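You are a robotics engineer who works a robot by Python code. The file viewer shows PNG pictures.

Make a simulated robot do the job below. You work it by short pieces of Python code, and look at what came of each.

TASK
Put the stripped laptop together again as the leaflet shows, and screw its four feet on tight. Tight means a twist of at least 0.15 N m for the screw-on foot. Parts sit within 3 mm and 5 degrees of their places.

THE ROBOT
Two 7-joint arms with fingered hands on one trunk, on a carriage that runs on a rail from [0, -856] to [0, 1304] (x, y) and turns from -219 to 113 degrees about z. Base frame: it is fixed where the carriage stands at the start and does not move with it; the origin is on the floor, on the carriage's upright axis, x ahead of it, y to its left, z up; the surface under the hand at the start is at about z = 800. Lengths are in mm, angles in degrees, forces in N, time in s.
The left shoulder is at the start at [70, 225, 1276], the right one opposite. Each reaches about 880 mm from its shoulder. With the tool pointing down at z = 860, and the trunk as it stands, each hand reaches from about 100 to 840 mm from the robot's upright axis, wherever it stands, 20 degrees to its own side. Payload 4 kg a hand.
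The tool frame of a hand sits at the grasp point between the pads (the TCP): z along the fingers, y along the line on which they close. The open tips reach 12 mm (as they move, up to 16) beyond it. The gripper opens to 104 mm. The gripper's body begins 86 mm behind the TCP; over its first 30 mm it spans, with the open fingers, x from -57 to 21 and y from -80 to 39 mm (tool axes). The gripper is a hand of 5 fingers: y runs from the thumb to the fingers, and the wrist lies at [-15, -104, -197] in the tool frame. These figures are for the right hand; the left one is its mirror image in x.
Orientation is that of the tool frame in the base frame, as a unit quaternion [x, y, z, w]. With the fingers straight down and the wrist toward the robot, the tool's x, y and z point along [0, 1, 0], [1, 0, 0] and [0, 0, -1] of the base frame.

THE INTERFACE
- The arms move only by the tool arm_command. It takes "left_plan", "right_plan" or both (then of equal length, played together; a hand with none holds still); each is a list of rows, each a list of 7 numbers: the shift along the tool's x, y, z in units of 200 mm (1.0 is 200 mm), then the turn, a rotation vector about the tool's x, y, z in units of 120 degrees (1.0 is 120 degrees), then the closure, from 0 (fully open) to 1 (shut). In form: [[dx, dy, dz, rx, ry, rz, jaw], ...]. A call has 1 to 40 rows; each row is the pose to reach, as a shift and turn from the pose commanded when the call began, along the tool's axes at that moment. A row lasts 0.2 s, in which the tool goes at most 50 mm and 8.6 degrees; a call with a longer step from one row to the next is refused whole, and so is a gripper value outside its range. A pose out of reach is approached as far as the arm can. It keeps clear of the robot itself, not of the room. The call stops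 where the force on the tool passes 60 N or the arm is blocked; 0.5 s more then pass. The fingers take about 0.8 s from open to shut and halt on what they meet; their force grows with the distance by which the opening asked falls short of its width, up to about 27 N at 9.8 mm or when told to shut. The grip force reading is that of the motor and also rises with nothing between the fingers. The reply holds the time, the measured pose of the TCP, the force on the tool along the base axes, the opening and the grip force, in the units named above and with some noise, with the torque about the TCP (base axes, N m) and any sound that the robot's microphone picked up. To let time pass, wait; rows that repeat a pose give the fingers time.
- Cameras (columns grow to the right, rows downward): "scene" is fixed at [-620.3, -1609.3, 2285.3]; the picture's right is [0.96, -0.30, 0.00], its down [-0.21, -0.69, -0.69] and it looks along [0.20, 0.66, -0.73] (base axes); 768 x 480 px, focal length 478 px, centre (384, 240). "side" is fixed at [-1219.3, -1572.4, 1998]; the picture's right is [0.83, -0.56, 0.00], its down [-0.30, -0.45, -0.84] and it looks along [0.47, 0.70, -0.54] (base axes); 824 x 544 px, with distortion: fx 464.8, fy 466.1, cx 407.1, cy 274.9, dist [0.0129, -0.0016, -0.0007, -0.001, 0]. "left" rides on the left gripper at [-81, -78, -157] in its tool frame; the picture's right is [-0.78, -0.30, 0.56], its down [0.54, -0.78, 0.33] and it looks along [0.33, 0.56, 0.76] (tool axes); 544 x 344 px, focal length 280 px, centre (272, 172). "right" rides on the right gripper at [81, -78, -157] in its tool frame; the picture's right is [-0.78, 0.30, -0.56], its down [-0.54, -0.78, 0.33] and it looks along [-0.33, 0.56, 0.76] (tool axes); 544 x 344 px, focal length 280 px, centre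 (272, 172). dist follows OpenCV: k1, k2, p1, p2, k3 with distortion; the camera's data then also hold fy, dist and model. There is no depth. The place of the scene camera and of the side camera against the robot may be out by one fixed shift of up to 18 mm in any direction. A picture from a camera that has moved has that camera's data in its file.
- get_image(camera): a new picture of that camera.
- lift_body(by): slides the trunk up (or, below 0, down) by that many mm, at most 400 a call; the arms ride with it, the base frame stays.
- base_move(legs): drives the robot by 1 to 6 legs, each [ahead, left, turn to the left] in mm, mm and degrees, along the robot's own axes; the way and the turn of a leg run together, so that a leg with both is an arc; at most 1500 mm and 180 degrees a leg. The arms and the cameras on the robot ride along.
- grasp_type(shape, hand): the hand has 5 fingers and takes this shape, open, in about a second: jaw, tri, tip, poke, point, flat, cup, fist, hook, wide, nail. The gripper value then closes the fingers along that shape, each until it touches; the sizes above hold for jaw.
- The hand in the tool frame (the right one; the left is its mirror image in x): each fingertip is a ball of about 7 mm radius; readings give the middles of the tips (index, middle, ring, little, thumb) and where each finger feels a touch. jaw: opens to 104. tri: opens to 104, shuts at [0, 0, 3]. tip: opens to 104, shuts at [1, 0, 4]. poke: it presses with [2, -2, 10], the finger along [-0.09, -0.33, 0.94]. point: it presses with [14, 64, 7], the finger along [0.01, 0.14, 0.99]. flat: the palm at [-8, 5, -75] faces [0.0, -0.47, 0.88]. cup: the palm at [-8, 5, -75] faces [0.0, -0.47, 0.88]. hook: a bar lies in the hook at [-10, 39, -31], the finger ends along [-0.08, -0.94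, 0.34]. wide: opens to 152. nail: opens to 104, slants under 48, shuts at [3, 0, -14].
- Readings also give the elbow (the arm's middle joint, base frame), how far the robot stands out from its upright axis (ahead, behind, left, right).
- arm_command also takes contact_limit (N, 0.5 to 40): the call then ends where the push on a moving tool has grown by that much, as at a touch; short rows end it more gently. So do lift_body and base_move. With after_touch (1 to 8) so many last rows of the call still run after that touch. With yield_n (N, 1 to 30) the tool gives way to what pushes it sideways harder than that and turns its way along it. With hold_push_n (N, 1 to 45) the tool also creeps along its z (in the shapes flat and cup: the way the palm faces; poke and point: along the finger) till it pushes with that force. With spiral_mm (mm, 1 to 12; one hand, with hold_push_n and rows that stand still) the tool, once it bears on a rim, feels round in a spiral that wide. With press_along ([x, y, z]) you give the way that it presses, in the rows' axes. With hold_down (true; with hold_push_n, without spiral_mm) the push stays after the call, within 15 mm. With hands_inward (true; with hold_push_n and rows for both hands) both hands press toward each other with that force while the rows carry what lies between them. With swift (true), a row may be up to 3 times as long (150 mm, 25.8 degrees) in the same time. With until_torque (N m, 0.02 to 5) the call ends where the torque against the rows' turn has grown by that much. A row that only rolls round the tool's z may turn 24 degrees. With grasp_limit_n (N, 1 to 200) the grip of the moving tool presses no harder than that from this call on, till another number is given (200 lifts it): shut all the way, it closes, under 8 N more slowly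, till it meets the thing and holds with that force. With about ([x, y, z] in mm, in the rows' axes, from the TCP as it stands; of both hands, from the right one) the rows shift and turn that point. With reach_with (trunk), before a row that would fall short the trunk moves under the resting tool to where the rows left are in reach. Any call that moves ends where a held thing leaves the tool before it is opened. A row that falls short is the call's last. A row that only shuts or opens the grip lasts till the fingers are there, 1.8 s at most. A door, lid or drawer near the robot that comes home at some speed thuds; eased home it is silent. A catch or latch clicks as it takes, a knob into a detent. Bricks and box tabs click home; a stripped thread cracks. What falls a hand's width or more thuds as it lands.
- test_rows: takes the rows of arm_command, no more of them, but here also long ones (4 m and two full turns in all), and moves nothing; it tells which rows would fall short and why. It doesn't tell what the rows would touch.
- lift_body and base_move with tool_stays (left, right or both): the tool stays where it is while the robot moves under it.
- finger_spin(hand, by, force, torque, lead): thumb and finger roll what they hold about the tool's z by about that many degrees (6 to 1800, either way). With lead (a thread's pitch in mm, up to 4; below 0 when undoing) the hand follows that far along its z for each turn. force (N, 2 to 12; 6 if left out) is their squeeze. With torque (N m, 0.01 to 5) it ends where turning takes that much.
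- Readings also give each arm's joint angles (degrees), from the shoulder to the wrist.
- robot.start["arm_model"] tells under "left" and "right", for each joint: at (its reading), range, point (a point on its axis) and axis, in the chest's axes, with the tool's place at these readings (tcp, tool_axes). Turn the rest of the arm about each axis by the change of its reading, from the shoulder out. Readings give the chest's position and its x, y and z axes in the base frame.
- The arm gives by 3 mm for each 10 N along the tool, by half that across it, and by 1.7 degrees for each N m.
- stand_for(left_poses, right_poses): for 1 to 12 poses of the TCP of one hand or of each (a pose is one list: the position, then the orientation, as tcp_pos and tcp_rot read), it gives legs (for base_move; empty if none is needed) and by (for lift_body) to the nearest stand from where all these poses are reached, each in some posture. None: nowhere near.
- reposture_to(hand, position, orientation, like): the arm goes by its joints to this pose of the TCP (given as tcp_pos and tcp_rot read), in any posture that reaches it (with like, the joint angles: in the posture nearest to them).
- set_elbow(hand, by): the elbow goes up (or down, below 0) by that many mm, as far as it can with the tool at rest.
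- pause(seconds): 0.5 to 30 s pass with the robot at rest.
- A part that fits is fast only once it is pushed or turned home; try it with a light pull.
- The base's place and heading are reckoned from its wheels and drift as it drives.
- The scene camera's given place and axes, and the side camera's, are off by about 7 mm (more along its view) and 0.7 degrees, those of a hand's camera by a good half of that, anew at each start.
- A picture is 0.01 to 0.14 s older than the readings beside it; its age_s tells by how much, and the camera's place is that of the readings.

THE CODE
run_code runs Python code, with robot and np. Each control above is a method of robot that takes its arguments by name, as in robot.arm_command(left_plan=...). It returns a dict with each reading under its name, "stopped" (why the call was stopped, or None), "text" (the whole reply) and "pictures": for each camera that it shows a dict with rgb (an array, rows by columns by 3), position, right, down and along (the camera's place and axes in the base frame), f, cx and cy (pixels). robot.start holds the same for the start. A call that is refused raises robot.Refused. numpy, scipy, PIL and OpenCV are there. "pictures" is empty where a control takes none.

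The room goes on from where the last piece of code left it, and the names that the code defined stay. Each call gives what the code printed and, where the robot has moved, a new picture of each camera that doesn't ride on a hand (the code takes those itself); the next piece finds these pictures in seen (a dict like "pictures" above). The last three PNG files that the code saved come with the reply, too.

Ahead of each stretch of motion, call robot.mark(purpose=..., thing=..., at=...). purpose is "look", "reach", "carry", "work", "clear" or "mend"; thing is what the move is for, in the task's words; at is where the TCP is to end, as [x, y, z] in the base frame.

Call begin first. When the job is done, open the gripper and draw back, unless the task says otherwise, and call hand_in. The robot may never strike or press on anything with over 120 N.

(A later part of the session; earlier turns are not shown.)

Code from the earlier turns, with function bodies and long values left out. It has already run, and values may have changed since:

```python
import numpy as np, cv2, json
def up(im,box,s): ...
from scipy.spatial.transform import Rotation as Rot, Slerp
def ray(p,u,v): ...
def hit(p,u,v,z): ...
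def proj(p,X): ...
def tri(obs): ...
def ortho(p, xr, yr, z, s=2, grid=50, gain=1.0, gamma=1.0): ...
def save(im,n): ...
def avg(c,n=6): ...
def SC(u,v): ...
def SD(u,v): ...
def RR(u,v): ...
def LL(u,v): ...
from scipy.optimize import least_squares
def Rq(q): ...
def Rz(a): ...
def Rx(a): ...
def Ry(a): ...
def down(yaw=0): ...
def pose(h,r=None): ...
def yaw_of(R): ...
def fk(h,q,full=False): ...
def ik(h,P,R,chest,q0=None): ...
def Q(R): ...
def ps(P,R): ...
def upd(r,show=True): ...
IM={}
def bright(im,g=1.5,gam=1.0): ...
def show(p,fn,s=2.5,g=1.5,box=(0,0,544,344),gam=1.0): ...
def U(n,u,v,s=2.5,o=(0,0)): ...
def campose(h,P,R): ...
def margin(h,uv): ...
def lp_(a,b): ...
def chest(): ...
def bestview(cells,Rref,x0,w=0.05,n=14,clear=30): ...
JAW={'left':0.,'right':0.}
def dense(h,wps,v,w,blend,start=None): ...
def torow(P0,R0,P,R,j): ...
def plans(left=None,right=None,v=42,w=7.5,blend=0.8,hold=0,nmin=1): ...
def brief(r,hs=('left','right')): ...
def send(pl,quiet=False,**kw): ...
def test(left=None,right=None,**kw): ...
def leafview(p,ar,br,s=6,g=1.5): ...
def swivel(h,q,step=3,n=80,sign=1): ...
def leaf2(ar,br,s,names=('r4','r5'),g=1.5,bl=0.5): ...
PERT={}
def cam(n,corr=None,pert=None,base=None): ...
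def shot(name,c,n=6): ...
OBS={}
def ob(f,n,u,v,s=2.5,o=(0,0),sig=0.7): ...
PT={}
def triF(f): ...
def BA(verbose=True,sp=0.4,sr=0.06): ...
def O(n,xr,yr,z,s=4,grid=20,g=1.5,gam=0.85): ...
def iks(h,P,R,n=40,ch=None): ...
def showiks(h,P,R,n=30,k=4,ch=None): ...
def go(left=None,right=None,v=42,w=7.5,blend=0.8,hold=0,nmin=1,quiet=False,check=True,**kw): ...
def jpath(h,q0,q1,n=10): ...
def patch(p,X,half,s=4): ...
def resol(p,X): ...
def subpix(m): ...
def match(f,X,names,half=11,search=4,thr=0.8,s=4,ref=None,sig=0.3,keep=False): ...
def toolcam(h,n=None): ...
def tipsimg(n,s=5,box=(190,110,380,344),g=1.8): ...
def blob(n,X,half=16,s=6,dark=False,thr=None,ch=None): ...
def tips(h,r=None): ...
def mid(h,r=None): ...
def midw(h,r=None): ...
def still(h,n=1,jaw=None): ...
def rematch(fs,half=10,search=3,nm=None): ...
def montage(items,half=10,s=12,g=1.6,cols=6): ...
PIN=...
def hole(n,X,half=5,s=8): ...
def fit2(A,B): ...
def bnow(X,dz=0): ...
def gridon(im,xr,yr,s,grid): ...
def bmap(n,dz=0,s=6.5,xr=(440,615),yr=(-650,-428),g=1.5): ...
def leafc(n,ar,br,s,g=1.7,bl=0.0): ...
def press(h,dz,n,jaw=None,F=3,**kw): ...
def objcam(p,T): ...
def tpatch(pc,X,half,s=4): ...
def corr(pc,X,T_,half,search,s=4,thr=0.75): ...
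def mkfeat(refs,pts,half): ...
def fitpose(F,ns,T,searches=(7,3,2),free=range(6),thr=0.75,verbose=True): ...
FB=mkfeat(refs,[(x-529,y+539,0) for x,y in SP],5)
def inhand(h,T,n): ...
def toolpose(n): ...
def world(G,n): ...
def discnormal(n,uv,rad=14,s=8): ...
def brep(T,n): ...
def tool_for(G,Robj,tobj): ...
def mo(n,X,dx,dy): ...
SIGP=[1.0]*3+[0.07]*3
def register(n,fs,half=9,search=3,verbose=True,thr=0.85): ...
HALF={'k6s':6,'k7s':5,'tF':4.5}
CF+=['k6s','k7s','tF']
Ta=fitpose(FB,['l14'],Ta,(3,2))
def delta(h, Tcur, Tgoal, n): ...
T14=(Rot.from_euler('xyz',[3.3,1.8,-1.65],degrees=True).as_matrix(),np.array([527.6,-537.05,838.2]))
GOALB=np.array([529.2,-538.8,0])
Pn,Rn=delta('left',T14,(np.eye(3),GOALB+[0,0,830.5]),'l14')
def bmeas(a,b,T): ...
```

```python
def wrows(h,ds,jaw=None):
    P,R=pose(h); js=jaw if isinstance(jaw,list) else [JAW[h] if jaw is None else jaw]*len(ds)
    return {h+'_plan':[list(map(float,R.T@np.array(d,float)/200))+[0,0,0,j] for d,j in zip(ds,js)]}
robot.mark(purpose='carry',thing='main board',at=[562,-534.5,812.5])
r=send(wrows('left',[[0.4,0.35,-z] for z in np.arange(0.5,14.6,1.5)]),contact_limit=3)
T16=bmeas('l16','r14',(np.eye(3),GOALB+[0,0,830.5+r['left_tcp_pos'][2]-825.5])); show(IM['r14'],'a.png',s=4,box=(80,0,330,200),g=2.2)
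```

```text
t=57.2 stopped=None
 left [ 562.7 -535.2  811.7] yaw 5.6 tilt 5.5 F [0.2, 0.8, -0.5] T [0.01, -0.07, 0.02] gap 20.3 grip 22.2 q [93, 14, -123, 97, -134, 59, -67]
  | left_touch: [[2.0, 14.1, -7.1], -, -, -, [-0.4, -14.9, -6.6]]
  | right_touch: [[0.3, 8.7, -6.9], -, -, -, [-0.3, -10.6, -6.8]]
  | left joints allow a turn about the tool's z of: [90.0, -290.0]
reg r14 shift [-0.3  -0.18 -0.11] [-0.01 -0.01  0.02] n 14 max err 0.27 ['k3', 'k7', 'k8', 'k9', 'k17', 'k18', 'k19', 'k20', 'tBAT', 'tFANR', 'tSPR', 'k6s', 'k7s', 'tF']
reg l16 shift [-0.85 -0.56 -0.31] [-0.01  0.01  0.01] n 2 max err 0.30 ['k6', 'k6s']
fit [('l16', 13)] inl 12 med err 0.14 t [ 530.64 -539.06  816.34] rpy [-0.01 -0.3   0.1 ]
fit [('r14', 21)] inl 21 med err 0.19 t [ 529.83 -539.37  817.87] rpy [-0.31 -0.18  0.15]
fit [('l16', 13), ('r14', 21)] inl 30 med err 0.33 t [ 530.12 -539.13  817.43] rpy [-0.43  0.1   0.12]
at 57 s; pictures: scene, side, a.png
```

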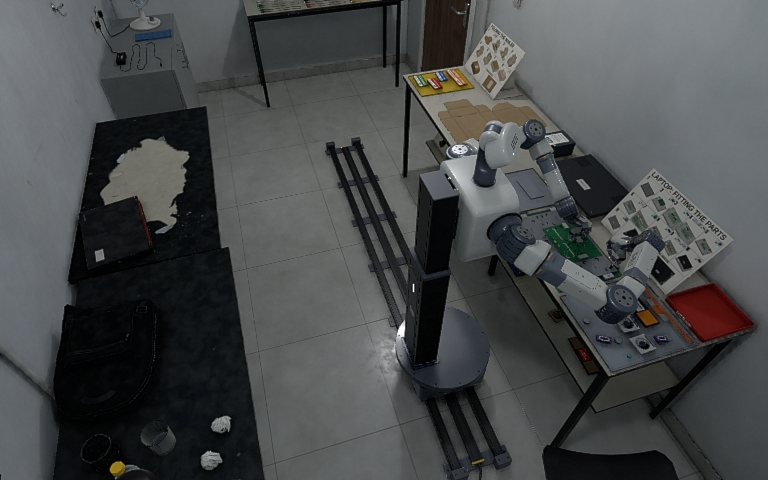

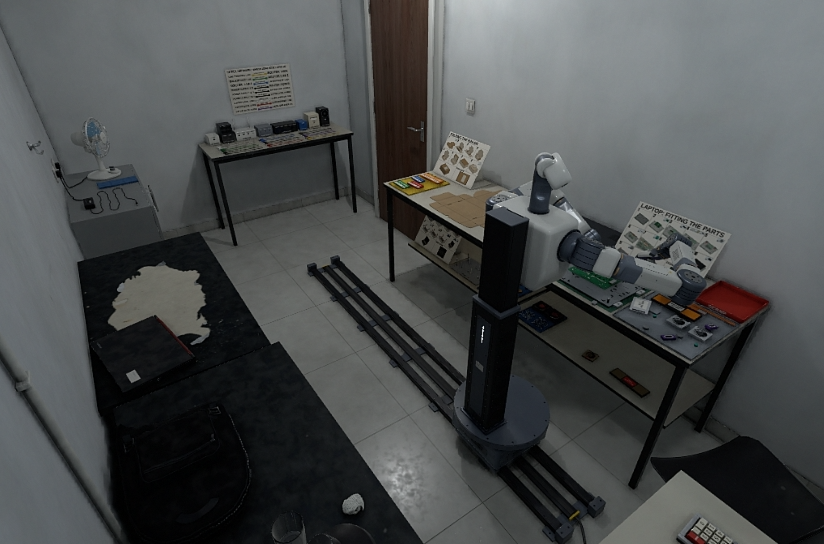

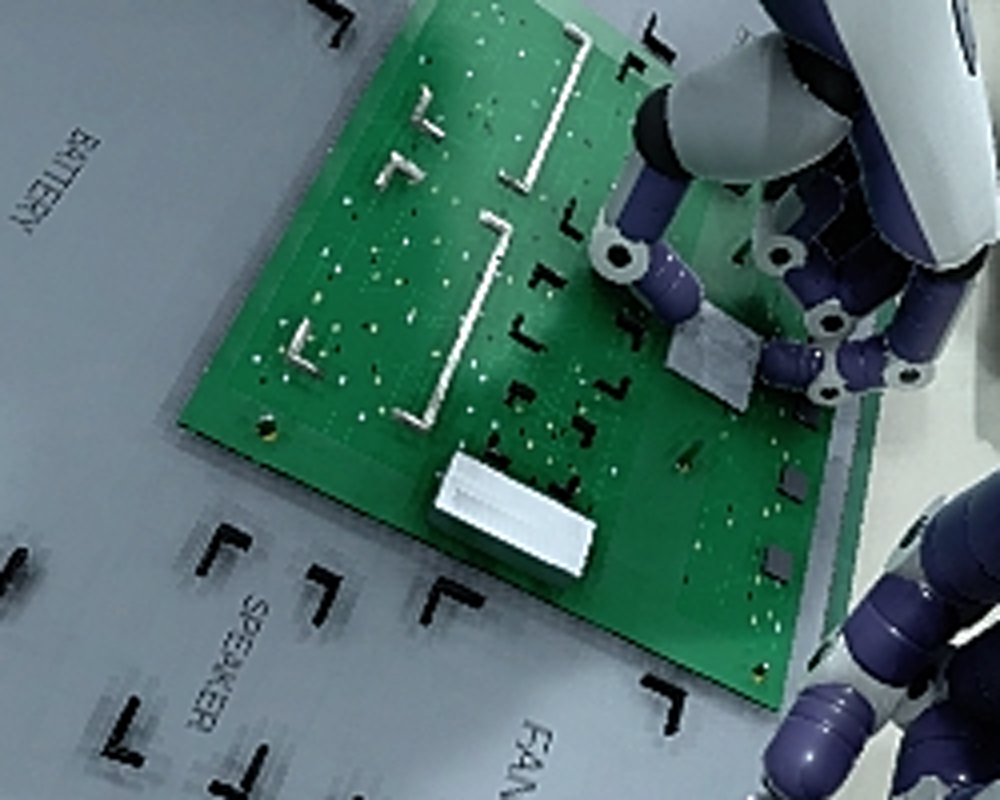

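```python
robot.mark(purpose='work',thing='main board',at=[562.7,-535,811])
r=press('left',0.5,5,F=6)
robot.mark(purpose='clear',thing='main board',at=[520,-420,900])
r=send(wrows('left',[[0,0,1.5],[0,0,2.5]],[0.72,0.69]),quiet=True)
P,R=pose('left')
go([(P+[0,0,25],None,None,20),([500,-400,905],down(5),0.62)])
shot('l17','left'); shot('r15','right'); register('r15',CF); register('l17',CF,thr=0.8)
TB=fitpose(FB,['r15'],T16,(3,2)); Ta=fitpose(FB,['l17'],T16,(3,2)); TB=fitpose(FB,['r15','l17'],TB,(3,2))
show(IM['l17'],'a.png'); show(IM['r15'],'b.png',s=4,box=(80,0,330,200),g=2.0)
```

```text
t=58.3 stopped=None
 left [ 562.4 -535.2  811.5] yaw 5.6 tilt 5.5 F [0.1, -0.1, 2.9] T [0.01, -0.09, -0.02] gap 20.5 grip 22.2 q [93, 14, -123, 97, -134, 59, -67]
  | left_mean force: [0.14, 0.76, 3.74]
  | left_touch: [[2.1, 13.9, -7.7], -, -, -, [-1.2, -15.3, -6.4]]
  | right_mean force: [0.34, 0.04, -0.02]
  | right_touch: [[-0.5, 9.2, -7.5], -, -, -, [0.1, -10.9, -8.3]]
  | left joints allow a turn about the tool's z of: [90.0, -170.0]
t=61.3 stopped=None
 left [ 499.7 -398.9  904.6] yaw 5.0 tilt 0.1 F [-0.3, 0.3, 0.3] T [-0.01, -0.02, 0.0] gap 40.0 grip 0.1 q [109, 38, -126, 125, -133, 66, -74]
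  | right_touch: [[-0.1, 8.9, -7.2], -, -, -, [0.7, -10.9, -6.7]]
  | left joints allow a turn about the tool's z of: [50.0, -290.0]
reg r15 shift [-0.29 -0.13 -0.09] [-0.    0.01  0.03] n 16 max err 0.35 ['k3', 'k5', 'k6', 'k8', 'k9', 'k17', 'k18', 'k19', 'k20', 'tBAT', 'tFANL', 'tFANR', 'tSPR', 'k6s', 'k7s', 'tF']
reg l17 shift [-1.15  0.05  1.92] [ 0.   -0.01  0.02] n 9 max err 0.17 ['k1', 'k2', 'k4', 'k5', 'k10', 'k15', 'k16', 'tFANL', 'tSPL']
fit [('r15', 30)] inl 28 med err 0.28 t [ 529.49 -539.48  818.12] rpy [-0.35  0.07  0.2 ]
fit [('l17', 22)] inl 19 med err 0.28 t [ 530.21 -539.4   817.  ] rpy [-0.29 -0.23  0.19]
fit [('r15', 30), ('l17', 22)] inl 45 med err 0.36 t [ 529.65 -539.26  817.97] rpy [-0.24  0.05  0.15]
at 61 s; pictures: scene, side, a.png, b.png
```

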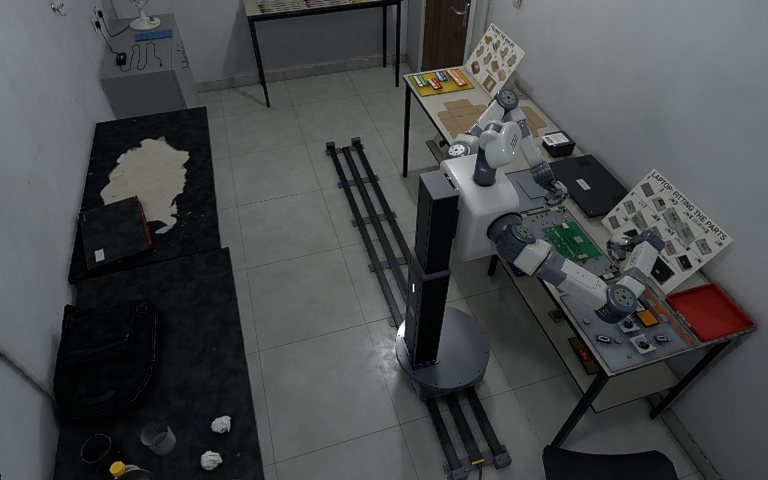

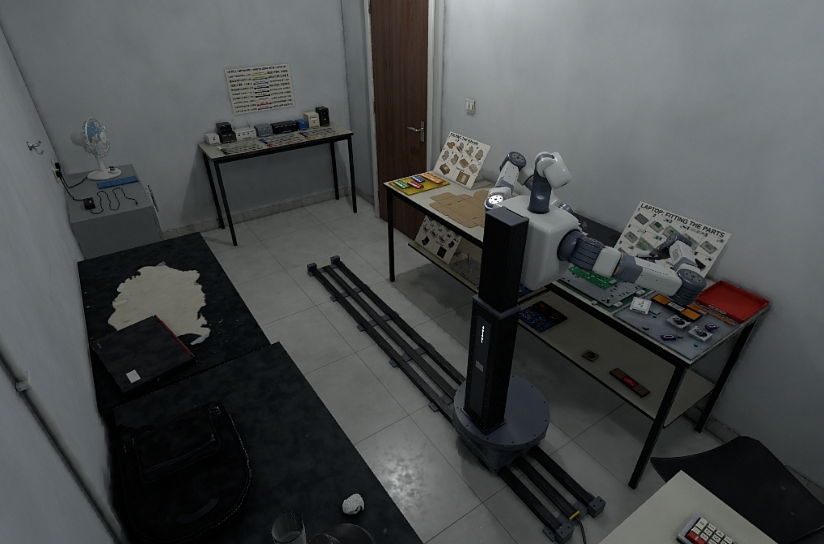

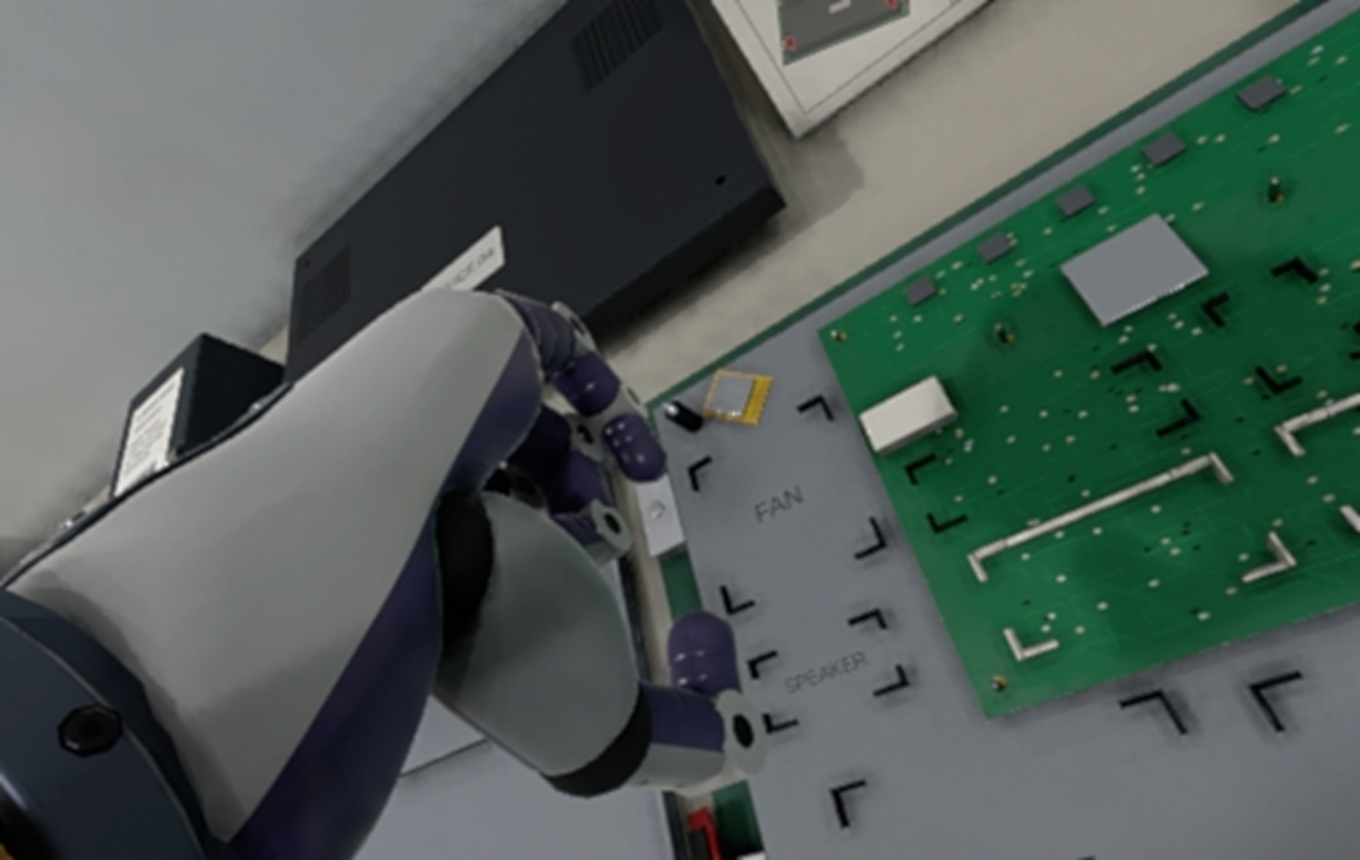

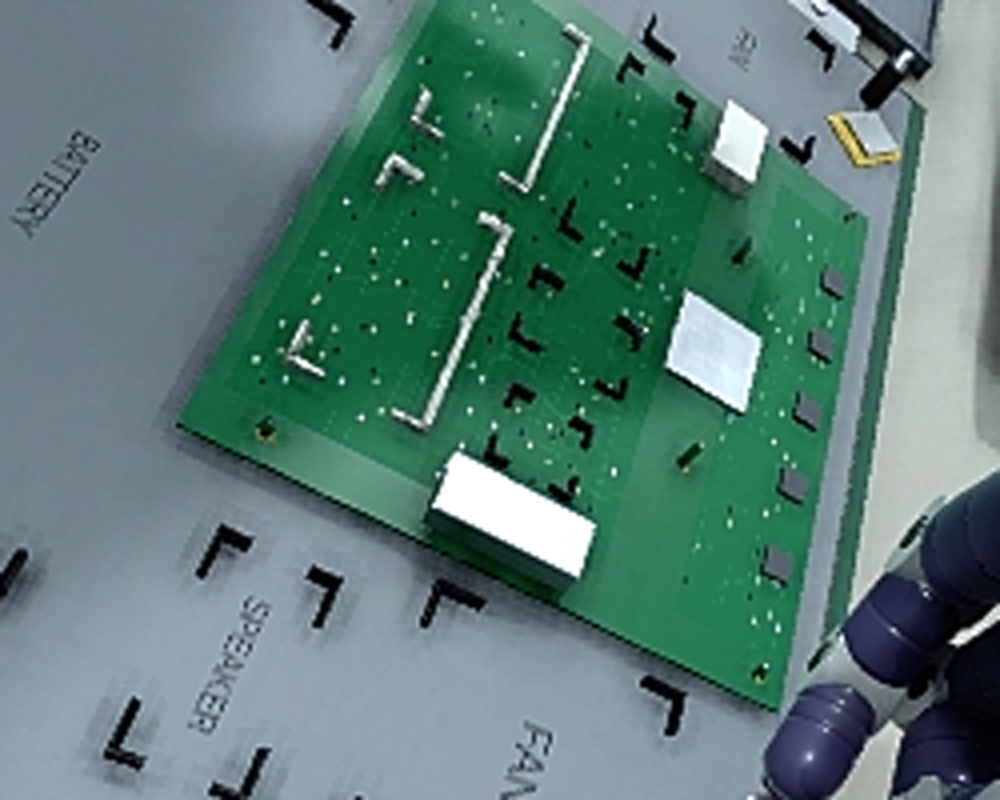

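```python
TB=(Rz(0.15),np.array([529.6,-539.2,817.8]))
save(np.vstack([np.hstack([O(n,(370,470),(-150,0),812,5.2,10,g=1.7) for n in nn]) for nn in (['l4','l5'],['l9','l13'])]),'a.png')
o=showiks('left',[420,-35,800],down(-120),k=8,n=40)
o=showiks('left',[420,-35,800],down(60),k=4)
o=showiks('left',[428,-105,805],down(20),k=6)
```

```text
left [420, -35, 800] yaw -120 32 solutions
   margin 28 [  77.   69. -106.   65.  -52.   87.   46.] elbow [ 203.   -2. 1141.]
   margin 26 [  87.   68. -121.   65.  -46.   84.   43.] elbow [ 213.   -5. 1159.]
   margin 25 [ 66.  70. -90.  65. -59.  90.  48.] elbow [ 195.   -1. 1123.]
   margin 23 [ 60.  70. -81.  65. -62.  92.  49.] elbow [ 190.   -2. 1113.]
   margin 22 [ 58.  69. -77.  65. -63.  93.  50.] elbow [ 189.   -2. 1108.]
   margin 21 [ 56.  69. -75.  65. -64.  94.  50.] elbow [ 188.   -2. 1106.]
   margin 19 [  50.   69.  -64.   65.  112.  -96. -129.] elbow [ 184.   -4. 1093.]
   margin 14 [ 39.  66. -46.  65. -76. 101.  53.] elbow [ 178.  -10. 1067.]
left [420, -35, 800] yaw 60 30 solutions
   margin 29 [ 22.  84. -52. 115.  32. -73. 107.] elbow [ 101.   23. 1133.]
   margin 29 [ 18.  83. -48. 115.  32. -73. 107.] elbow [  99.   22. 1131.]
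   margin 29 [ 16.  83. -45. 115.  32. -73. 106.] elbow [  98.   22. 1129.]
   margin 29 [ 48.  85. -80. 115.  33. -71. 110.] elbow [ 109.   23. 1147.]
left [428, -105, 805] yaw 20 28 solutions
   margin 23 [ 27.  89. -61. 121.  27. -48.  82.] elbow [  90.   26. 1159.]
   margin 23 [ 28.  89. -62. 121.  27. -48.  82.] elbow [  90.   26. 1159.]
   margin 23 [  7.  88. -41. 121.  27. -49.  81.] elbow [  88.   26. 1156.]
   margin 23 [ 36.  89. -70. 121.  27. -48.  82.] elbow [  91.   26. 1160.]
   margin 23 [  2.  88. -35. 121.  28. -49.  81.] elbow [  87.   26. 1154.]
   margin 23 [ -3.  88. -30. 121.  28. -49.  80.] elbow [  86.   26. 1153.]
at 61 s; pictures: a.png
```

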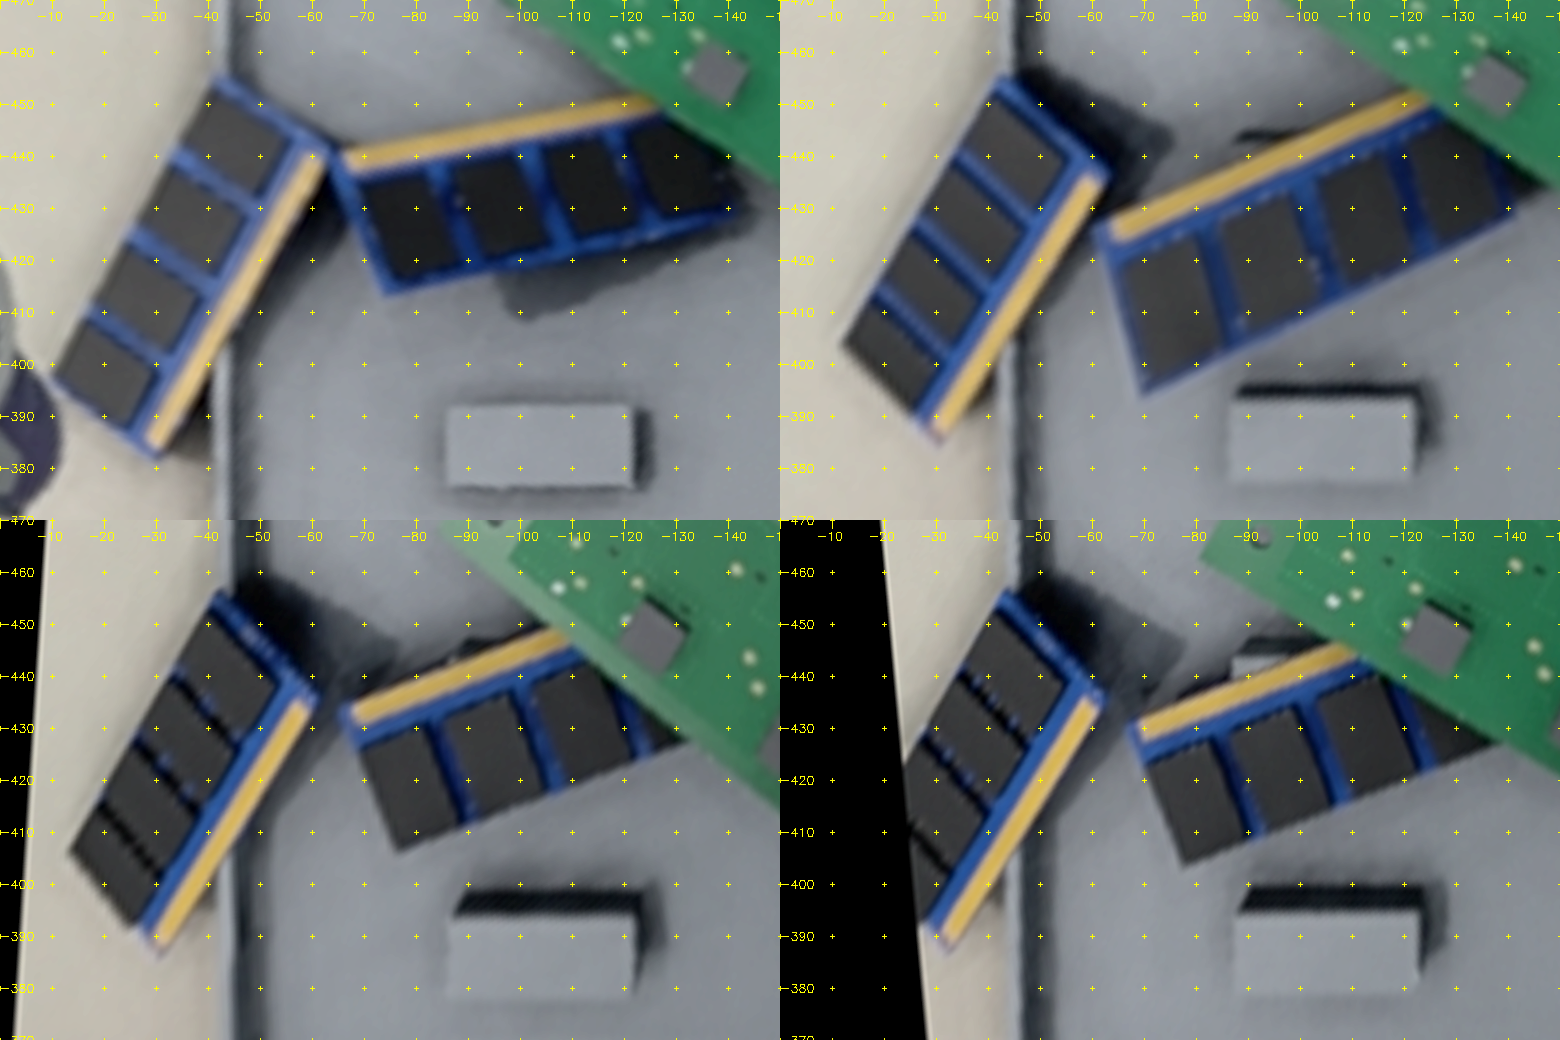

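```python
robot.mark(purpose='reach',thing='RAM stick',at=[428,-103,845])
go([([455,-235,885],down(12),0.62)])
shot('l18','left')
go([([428,-103,850],down(19),0.61)])
shot('l19','left')
show(IM['l18'],'a.png'); show(IM['l19'],'b.png')
```

```text
t=62.9 stopped=None
 left [ 455.6 -235.1  884.7] yaw 12.1 tilt 0.2 F [0.2, -1.2, -0.3] T [0.03, -0.01, -0.02] gap 40.0 grip 0.1 q [102, 74, -123, 132, -143, 65, -93]
  | right_touch: [[0.5, 8.4, -7.5], -, -, -, [0.0, -11.0, -6.4]]
  | left joints allow a turn about the tool's z of: [40.0, -300.0]
t=64.4 stopped=None
 left [ 429.1 -103.2  851. ] yaw 19.0 tilt 0.1 F [-0.1, 0.2, -0.3] T [0.03, -0.01, -0.01] gap 41.1 grip 0.1 q [98, 94, -123, 124, -143, 52, -108]
  | right_touch: [[-0.1, 8.6, -7.4], -, -, -, [0.0, -10.8, -7.2]]
  | left joints allow a turn about the tool's z of: [30.0, -310.0]
at 64 s; pictures: scene, side, a.png, b.png
```

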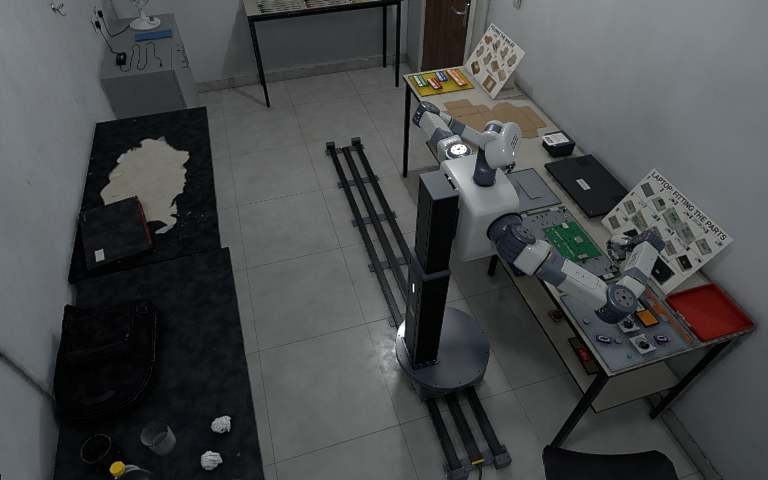

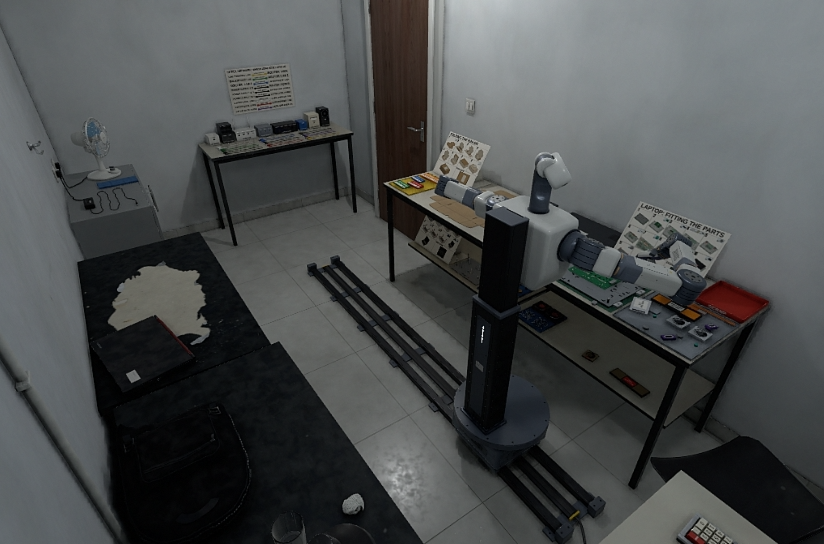

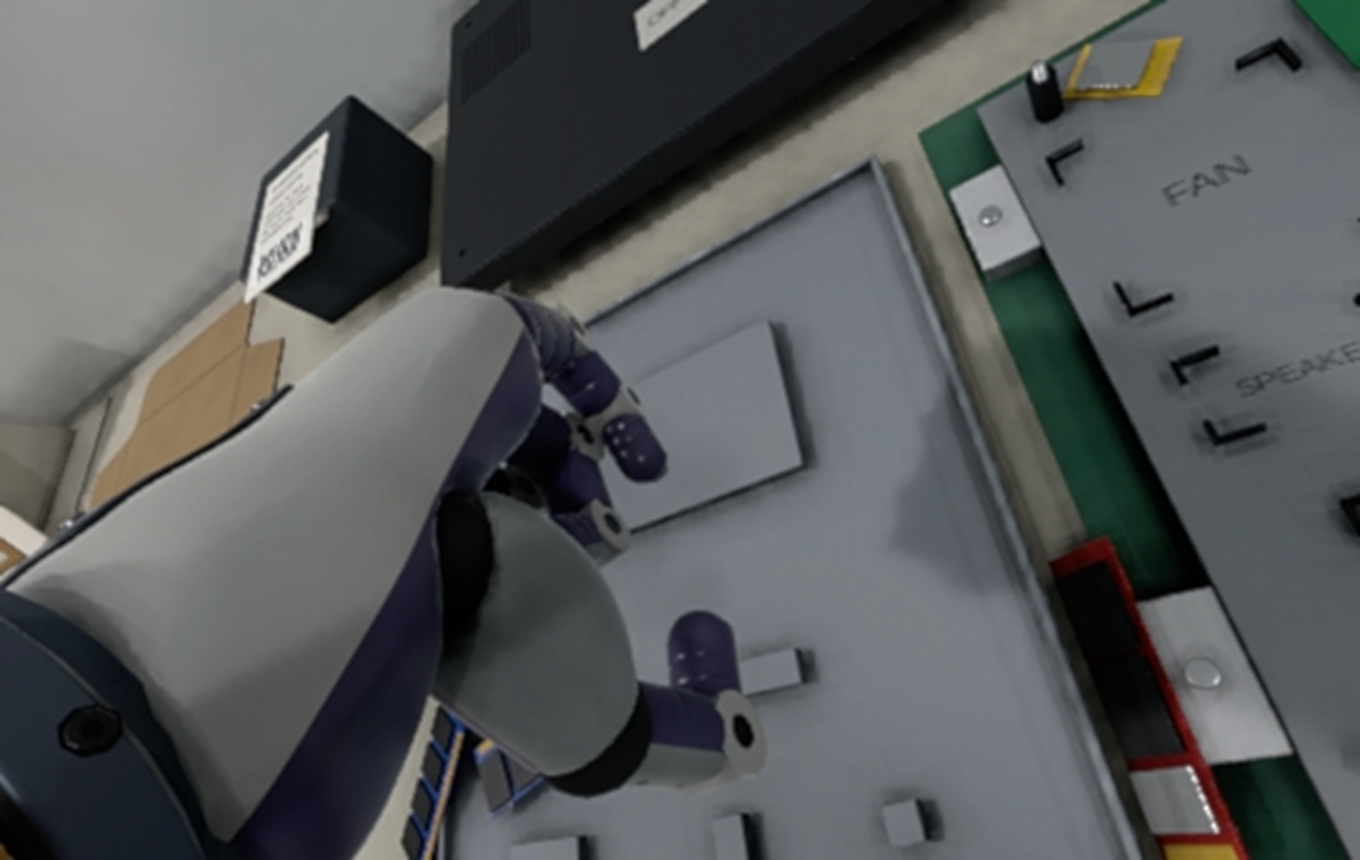

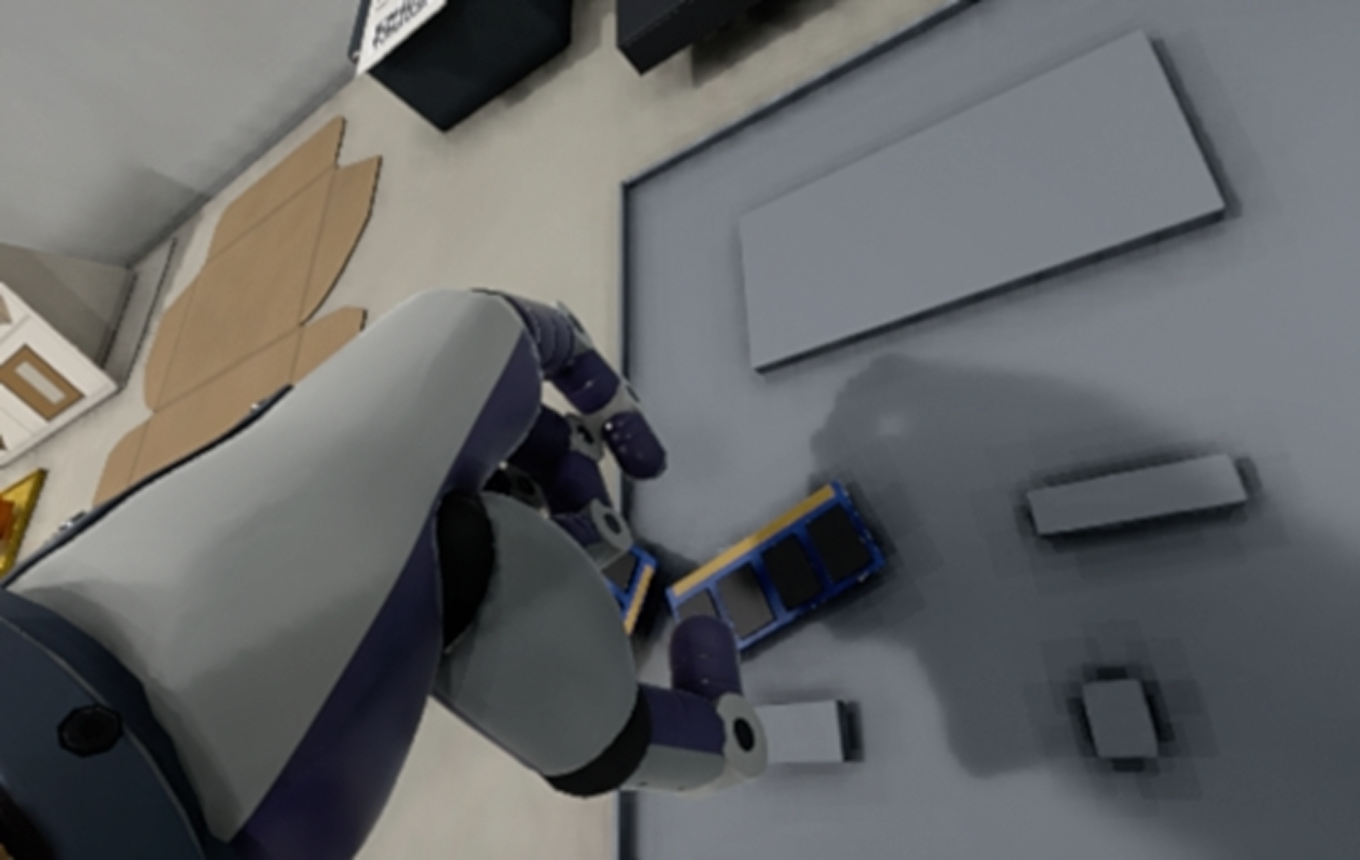

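```python
register('l18',CF,thr=0.8)
def zoom(n,ctr,half=32,s=12,g=1.8,gam=0.8):
    if len(ctr)==3: ctr=proj(cam(n),np.array(ctr,float))
    x0=int(round(ctr[0]-half)); y0=int(round(ctr[1]-half)); M=np.array([[1/s,0,x0+.5/s-.5],[0,1/s,y0+.5/s-.5]])
    im=bright(cv2.warpAffine(IM[n]['rgb'],M,(2*half*s,2*half*s),flags=cv2.INTER_CUBIC+cv2.WARP_INVERSE_MAP),g,gam).copy()
    for u in range((x0//10+1)*10,x0+2*half,10):
        c=int(round((u-x0+.5)*s-.5)); cv2.putText(im,str(u),(c-12,11),0,0.4,(255,255,0),1)
        for v in range((y0//10+1)*10,y0+2*half,10): cv2.drawMarker(im,(c,int(round((v-y0+.5)*s-.5))),(255,255,0),0,5,1)
    for v in range((y0//10+1)*10,y0+2*half,10): cv2.putText(im,str(v),(1,int((v-y0+.5)*s)+4),0,0.4,(255,255,0),1)
    cv2.putText(im,n,(im.shape[1]-50,im.shape[0]-6),0,0.5,(255,0,0),1); return im
save(np.vstack([np.hstack([zoom(n,(420,-36,809),40,9) for n in nn]) for nn in (['l4','l5'],['l9','l13'])]),'a.png')
save(np.hstack([zoom('l19',(310,228),48,8),zoom('l13',(340,90),48,8)]),'b.png')
```

```text
reg l18 shift [-1.39  0.57 -1.28] [-0.02 -0.    0.  ] n 4 max err 0.51 ['k5', 'k10', 'k11', 'tFANL']
at 64 s; pictures: a.png, b.png
```

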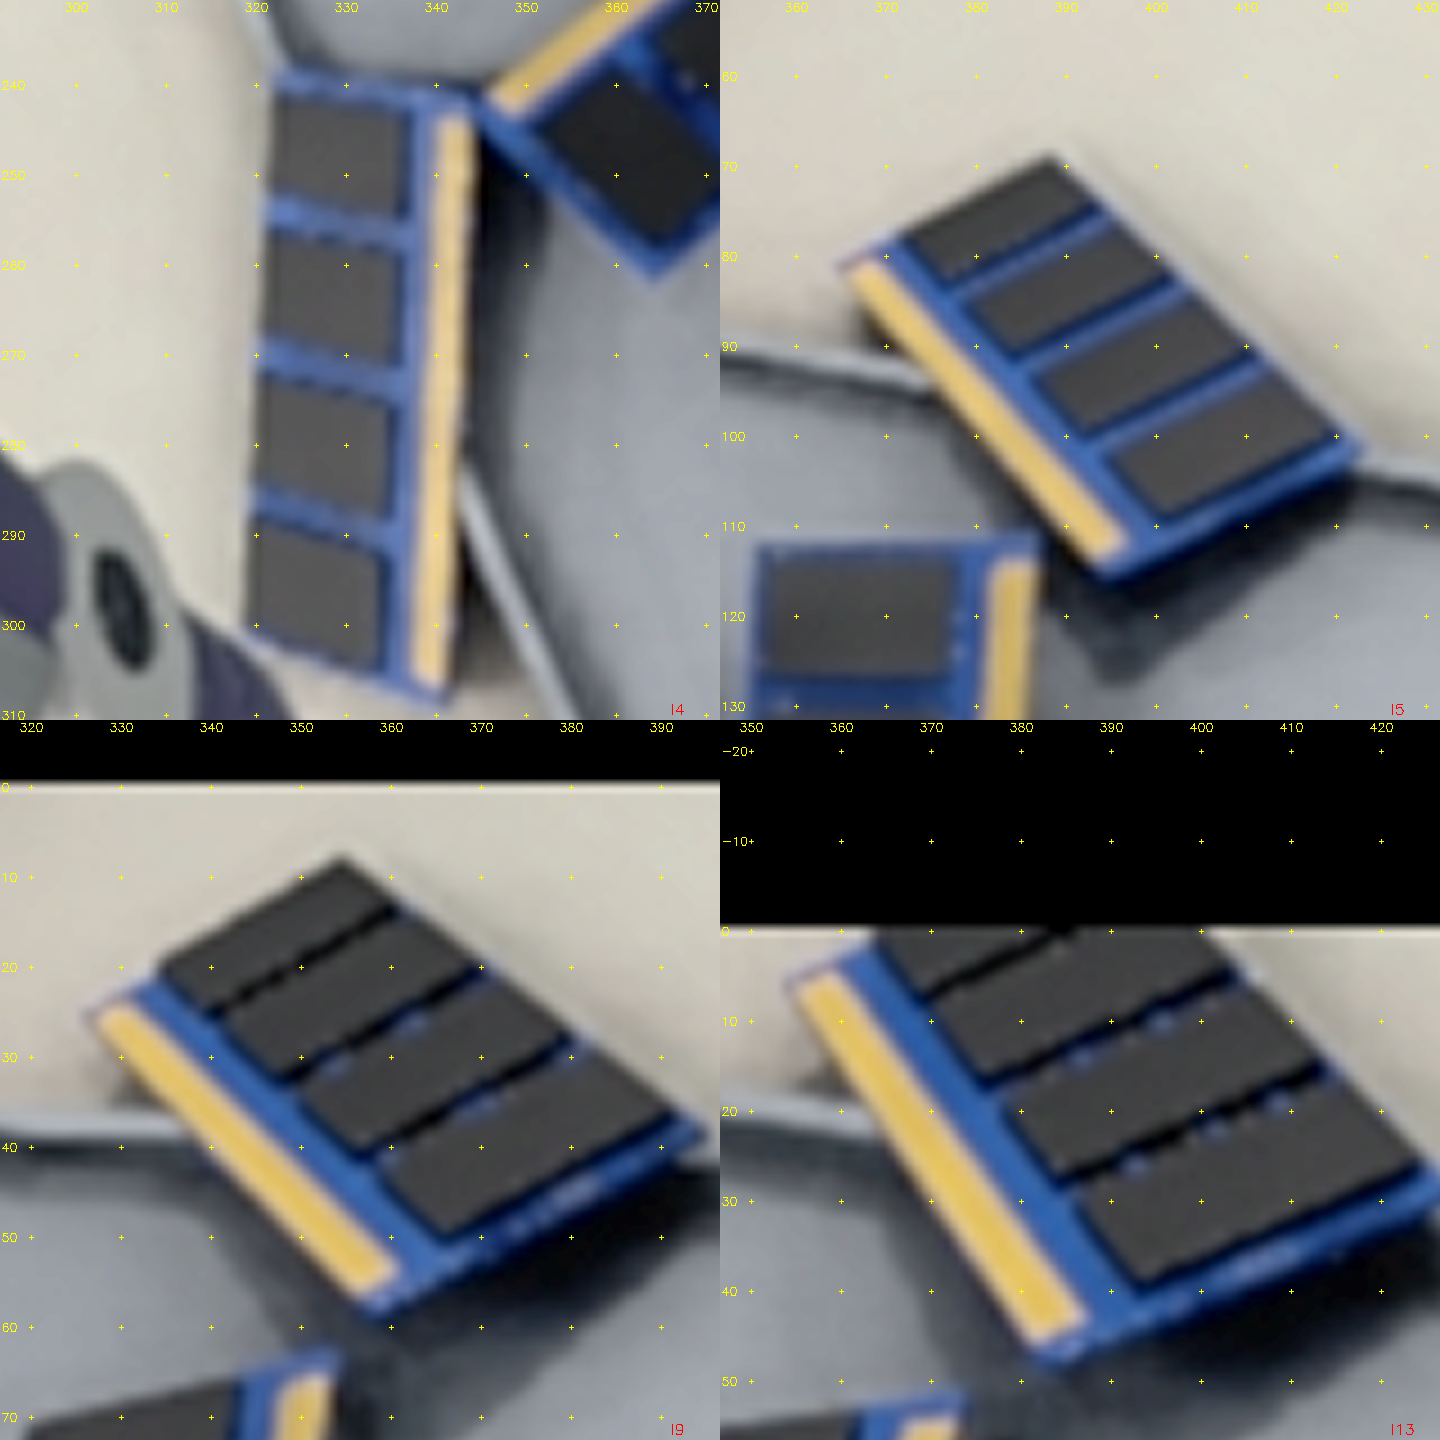

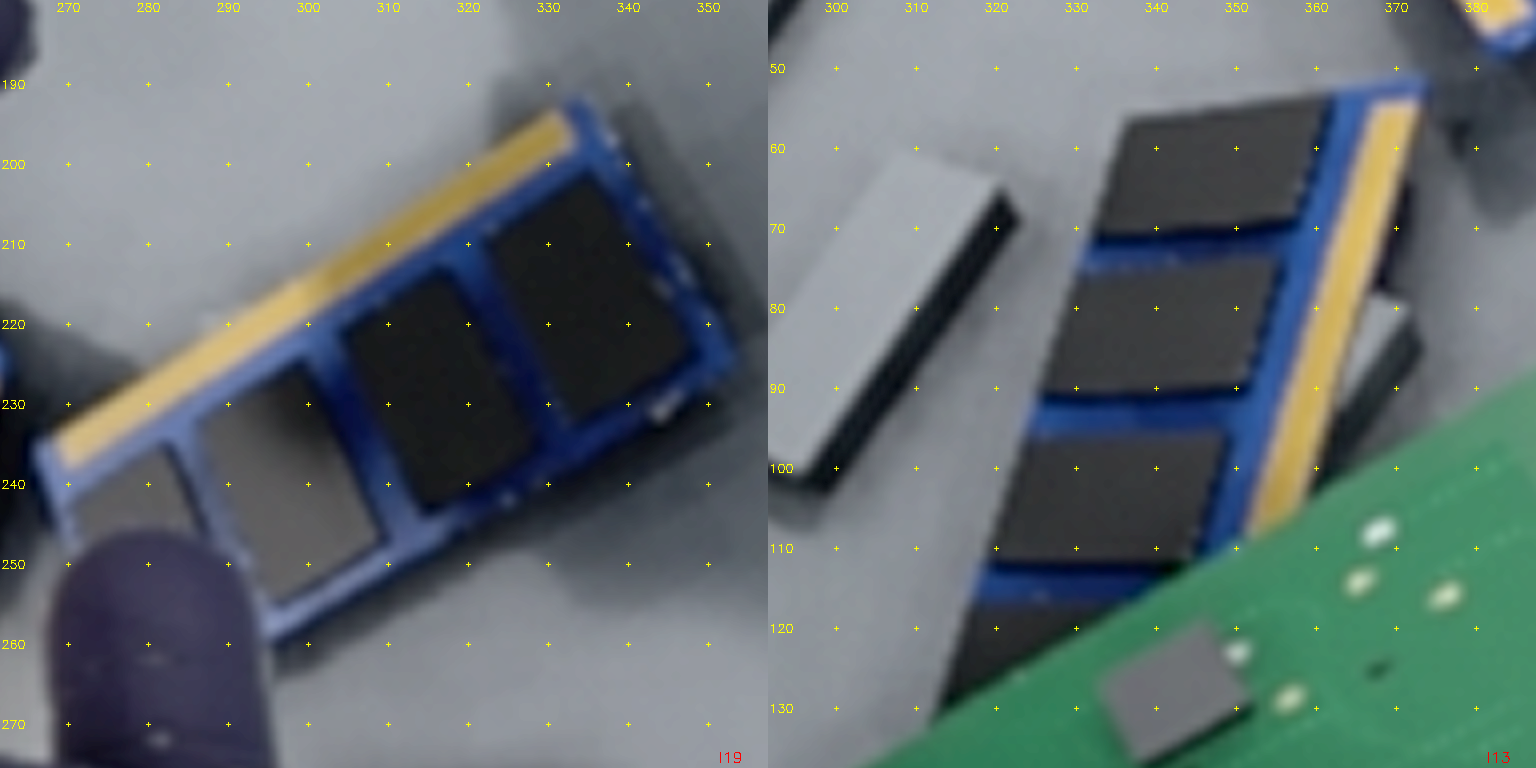

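```python
def Z(n,X,Y,u0,X0,v0,Y0,s): return (cam(n),u0+(X-X0)/s,v0+(Y-Y0)/s)
a4=lambda X,Y:Z('l4',X,Y,320,256,240,85,9); a5=lambda X,Y:Z('l5',X,Y,360,796,50,76,9); a9=lambda X,Y:Z('l9',X,Y,320,31,0,787,9); a13=lambda X,Y:Z('l13',X,Y,350,751,0,931,9)
c={}
c['gFo']=tri([a4(471,118),a5(1100,563),a9(364,1298),a13(1038,1342)]); c['gFi']=tri([a4(441,116),a5(1129,545),a9(401,1274),a13(1088,1320)])
c['gNo']=tri([a4(440,684),a5(849,270),a9(97,1020),a13(794,985)]); c['gNi']=tri([a4(412,677),a5(872,260),a9(124,1004),a13(834,970)])
c['pFg']=tri([a4(474,95),a5(1108,577),a9(375,1310),a13(1047,1359)]); c['pNg']=tri([a4(444,706),a5(836,265),a9(84,1015),a13(785,979)]); c['pFb']=tri([a4(281,68),a5(1364,448),a9(707,1131)])
c['cF1']=tri([a4(414,108),a5(1168,516),a9(445,1236),a13(1139,1282)]); c['cF2']=tri([a4(276,89),a5(1334,428),a9(675,1110)]); c['cN2']=tri([a4(244,632),a5(1050,154),a9(343,856)]); c['cN1']=tri([a4(378,676),a5(895,238),a9(157,968)])
for k,v in c.items(): print(k,v)
ey=c['pNg'][0]-c['pFg'][0]; ex=c['pFg'][0]-c['pFb'][0]; print(np.linalg.norm(ey),np.linalg.norm(ex),ex@ey/np.linalg.norm(ex)/np.linalg.norm(ey))
def frame(ex,ey):
    ey=ey/np.linalg.norm(ey); ex=ex-ey*(ex@ey); ex/=np.linalg.norm(ex); return np.stack([ex,ey,np.cross(ex,ey)],1)
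Rr=frame(ex,-ey); 
if Rr[2,2]<0: Rr=frame(ex,ey)
ctr=(c['pNg'][0]+c['pFb'][0])/2; TR1=(Rr,ctr); print(Rr,ctr,Rot.from_matrix(Rr).as_euler('xyz',degrees=True))
for k,v in c.items(): print(k,Rr.T@(v[0]-ctr))
```

```text
gFo (array([436.76, -62.01, 818.7 ]), [[-1.8, 1.4], [0.1, 7.3], [-0.8, -2.8], [0.5, -4.5]])
gFi (array([438.63, -58.84, 818.03]), [[-1.5, 1.4], [0.2, 7.3], [-0.6, -2.9], [0.3, -4.8]])
gNo (array([383.42, -26.82, 809.89]), [[-2.1, 1.7], [-0.0, 7.5], [-0.8, -2.8], [0.7, -4.7]])
gNi (array([385.16, -24.01, 808.9 ]), [[-1.7, 1.7], [0.2, 7.2], [-0.4, -2.8], [0.3, -4.8]])
pFg (array([438.84, -63.67, 819.41]), [[-1.9, 1.4], [0.2, 7.3], [-1.0, -2.6], [0.3, -4.5]])
pNg (array([381.22, -26.03, 809.48]), [[-2.2, 1.7], [0.2, 7.4], [-0.7, -2.6], [0.3, -4.6]])
pFb (array([455.09, -40.17, 814.91]), [[-2.7, 1.2], [-0.0, 6.7], [-1.8, -4.5]])
cF1 (array([441.15, -55.57, 818.7 ]), [[-2.3, 1.4], [-0.3, 7.9], [-0.8, -2.8], [0.5, -4.8]])
cF2 (array([452.2 , -39.34, 816.66]), [[-2.4, 1.2], [0.4, 6.7], [-2.0, -4.9]])
cN2 (array([398.15,  -3.46, 806.54]), [[-2.9, 1.2], [-0.2, 6.2], [-1.1, -4.1]])
cN1 (array([387.07, -20.12, 811.04]), [[-2.6, 1.3], [0.2, 5.9], [-1.3, -4.3]])
69.54358448822227 28.9295702426997 0.0034074341893461993
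[[-0.56  0.83 -0.03]
 [-0.81 -0.54  0.21]
 [ 0.16  0.14  0.98]] [418.15 -33.1  812.19] [   8.31   -8.98 -124.46]
gFo [14.16 31.99 -0.27]
gFi [10.43 31.74 -0.33]
gNo [ 13.94 -32.5    0.16]
gNi [ 10.52 -32.73  -0.27]
pFg [14.46 34.72  0.  ]
pNg [ 14.46 -34.82   0.  ]
pFb [-14.46  34.82   0.  ]
cF1 [ 6.46 32.15  0.93]
cF2 [-13.25  32.22   1.98]
cN2 [-13.84 -33.43   1.3 ]
cN1 [  6.62 -32.95   2.58]
at 64 s; pictures: none, as the robot has not moved
```

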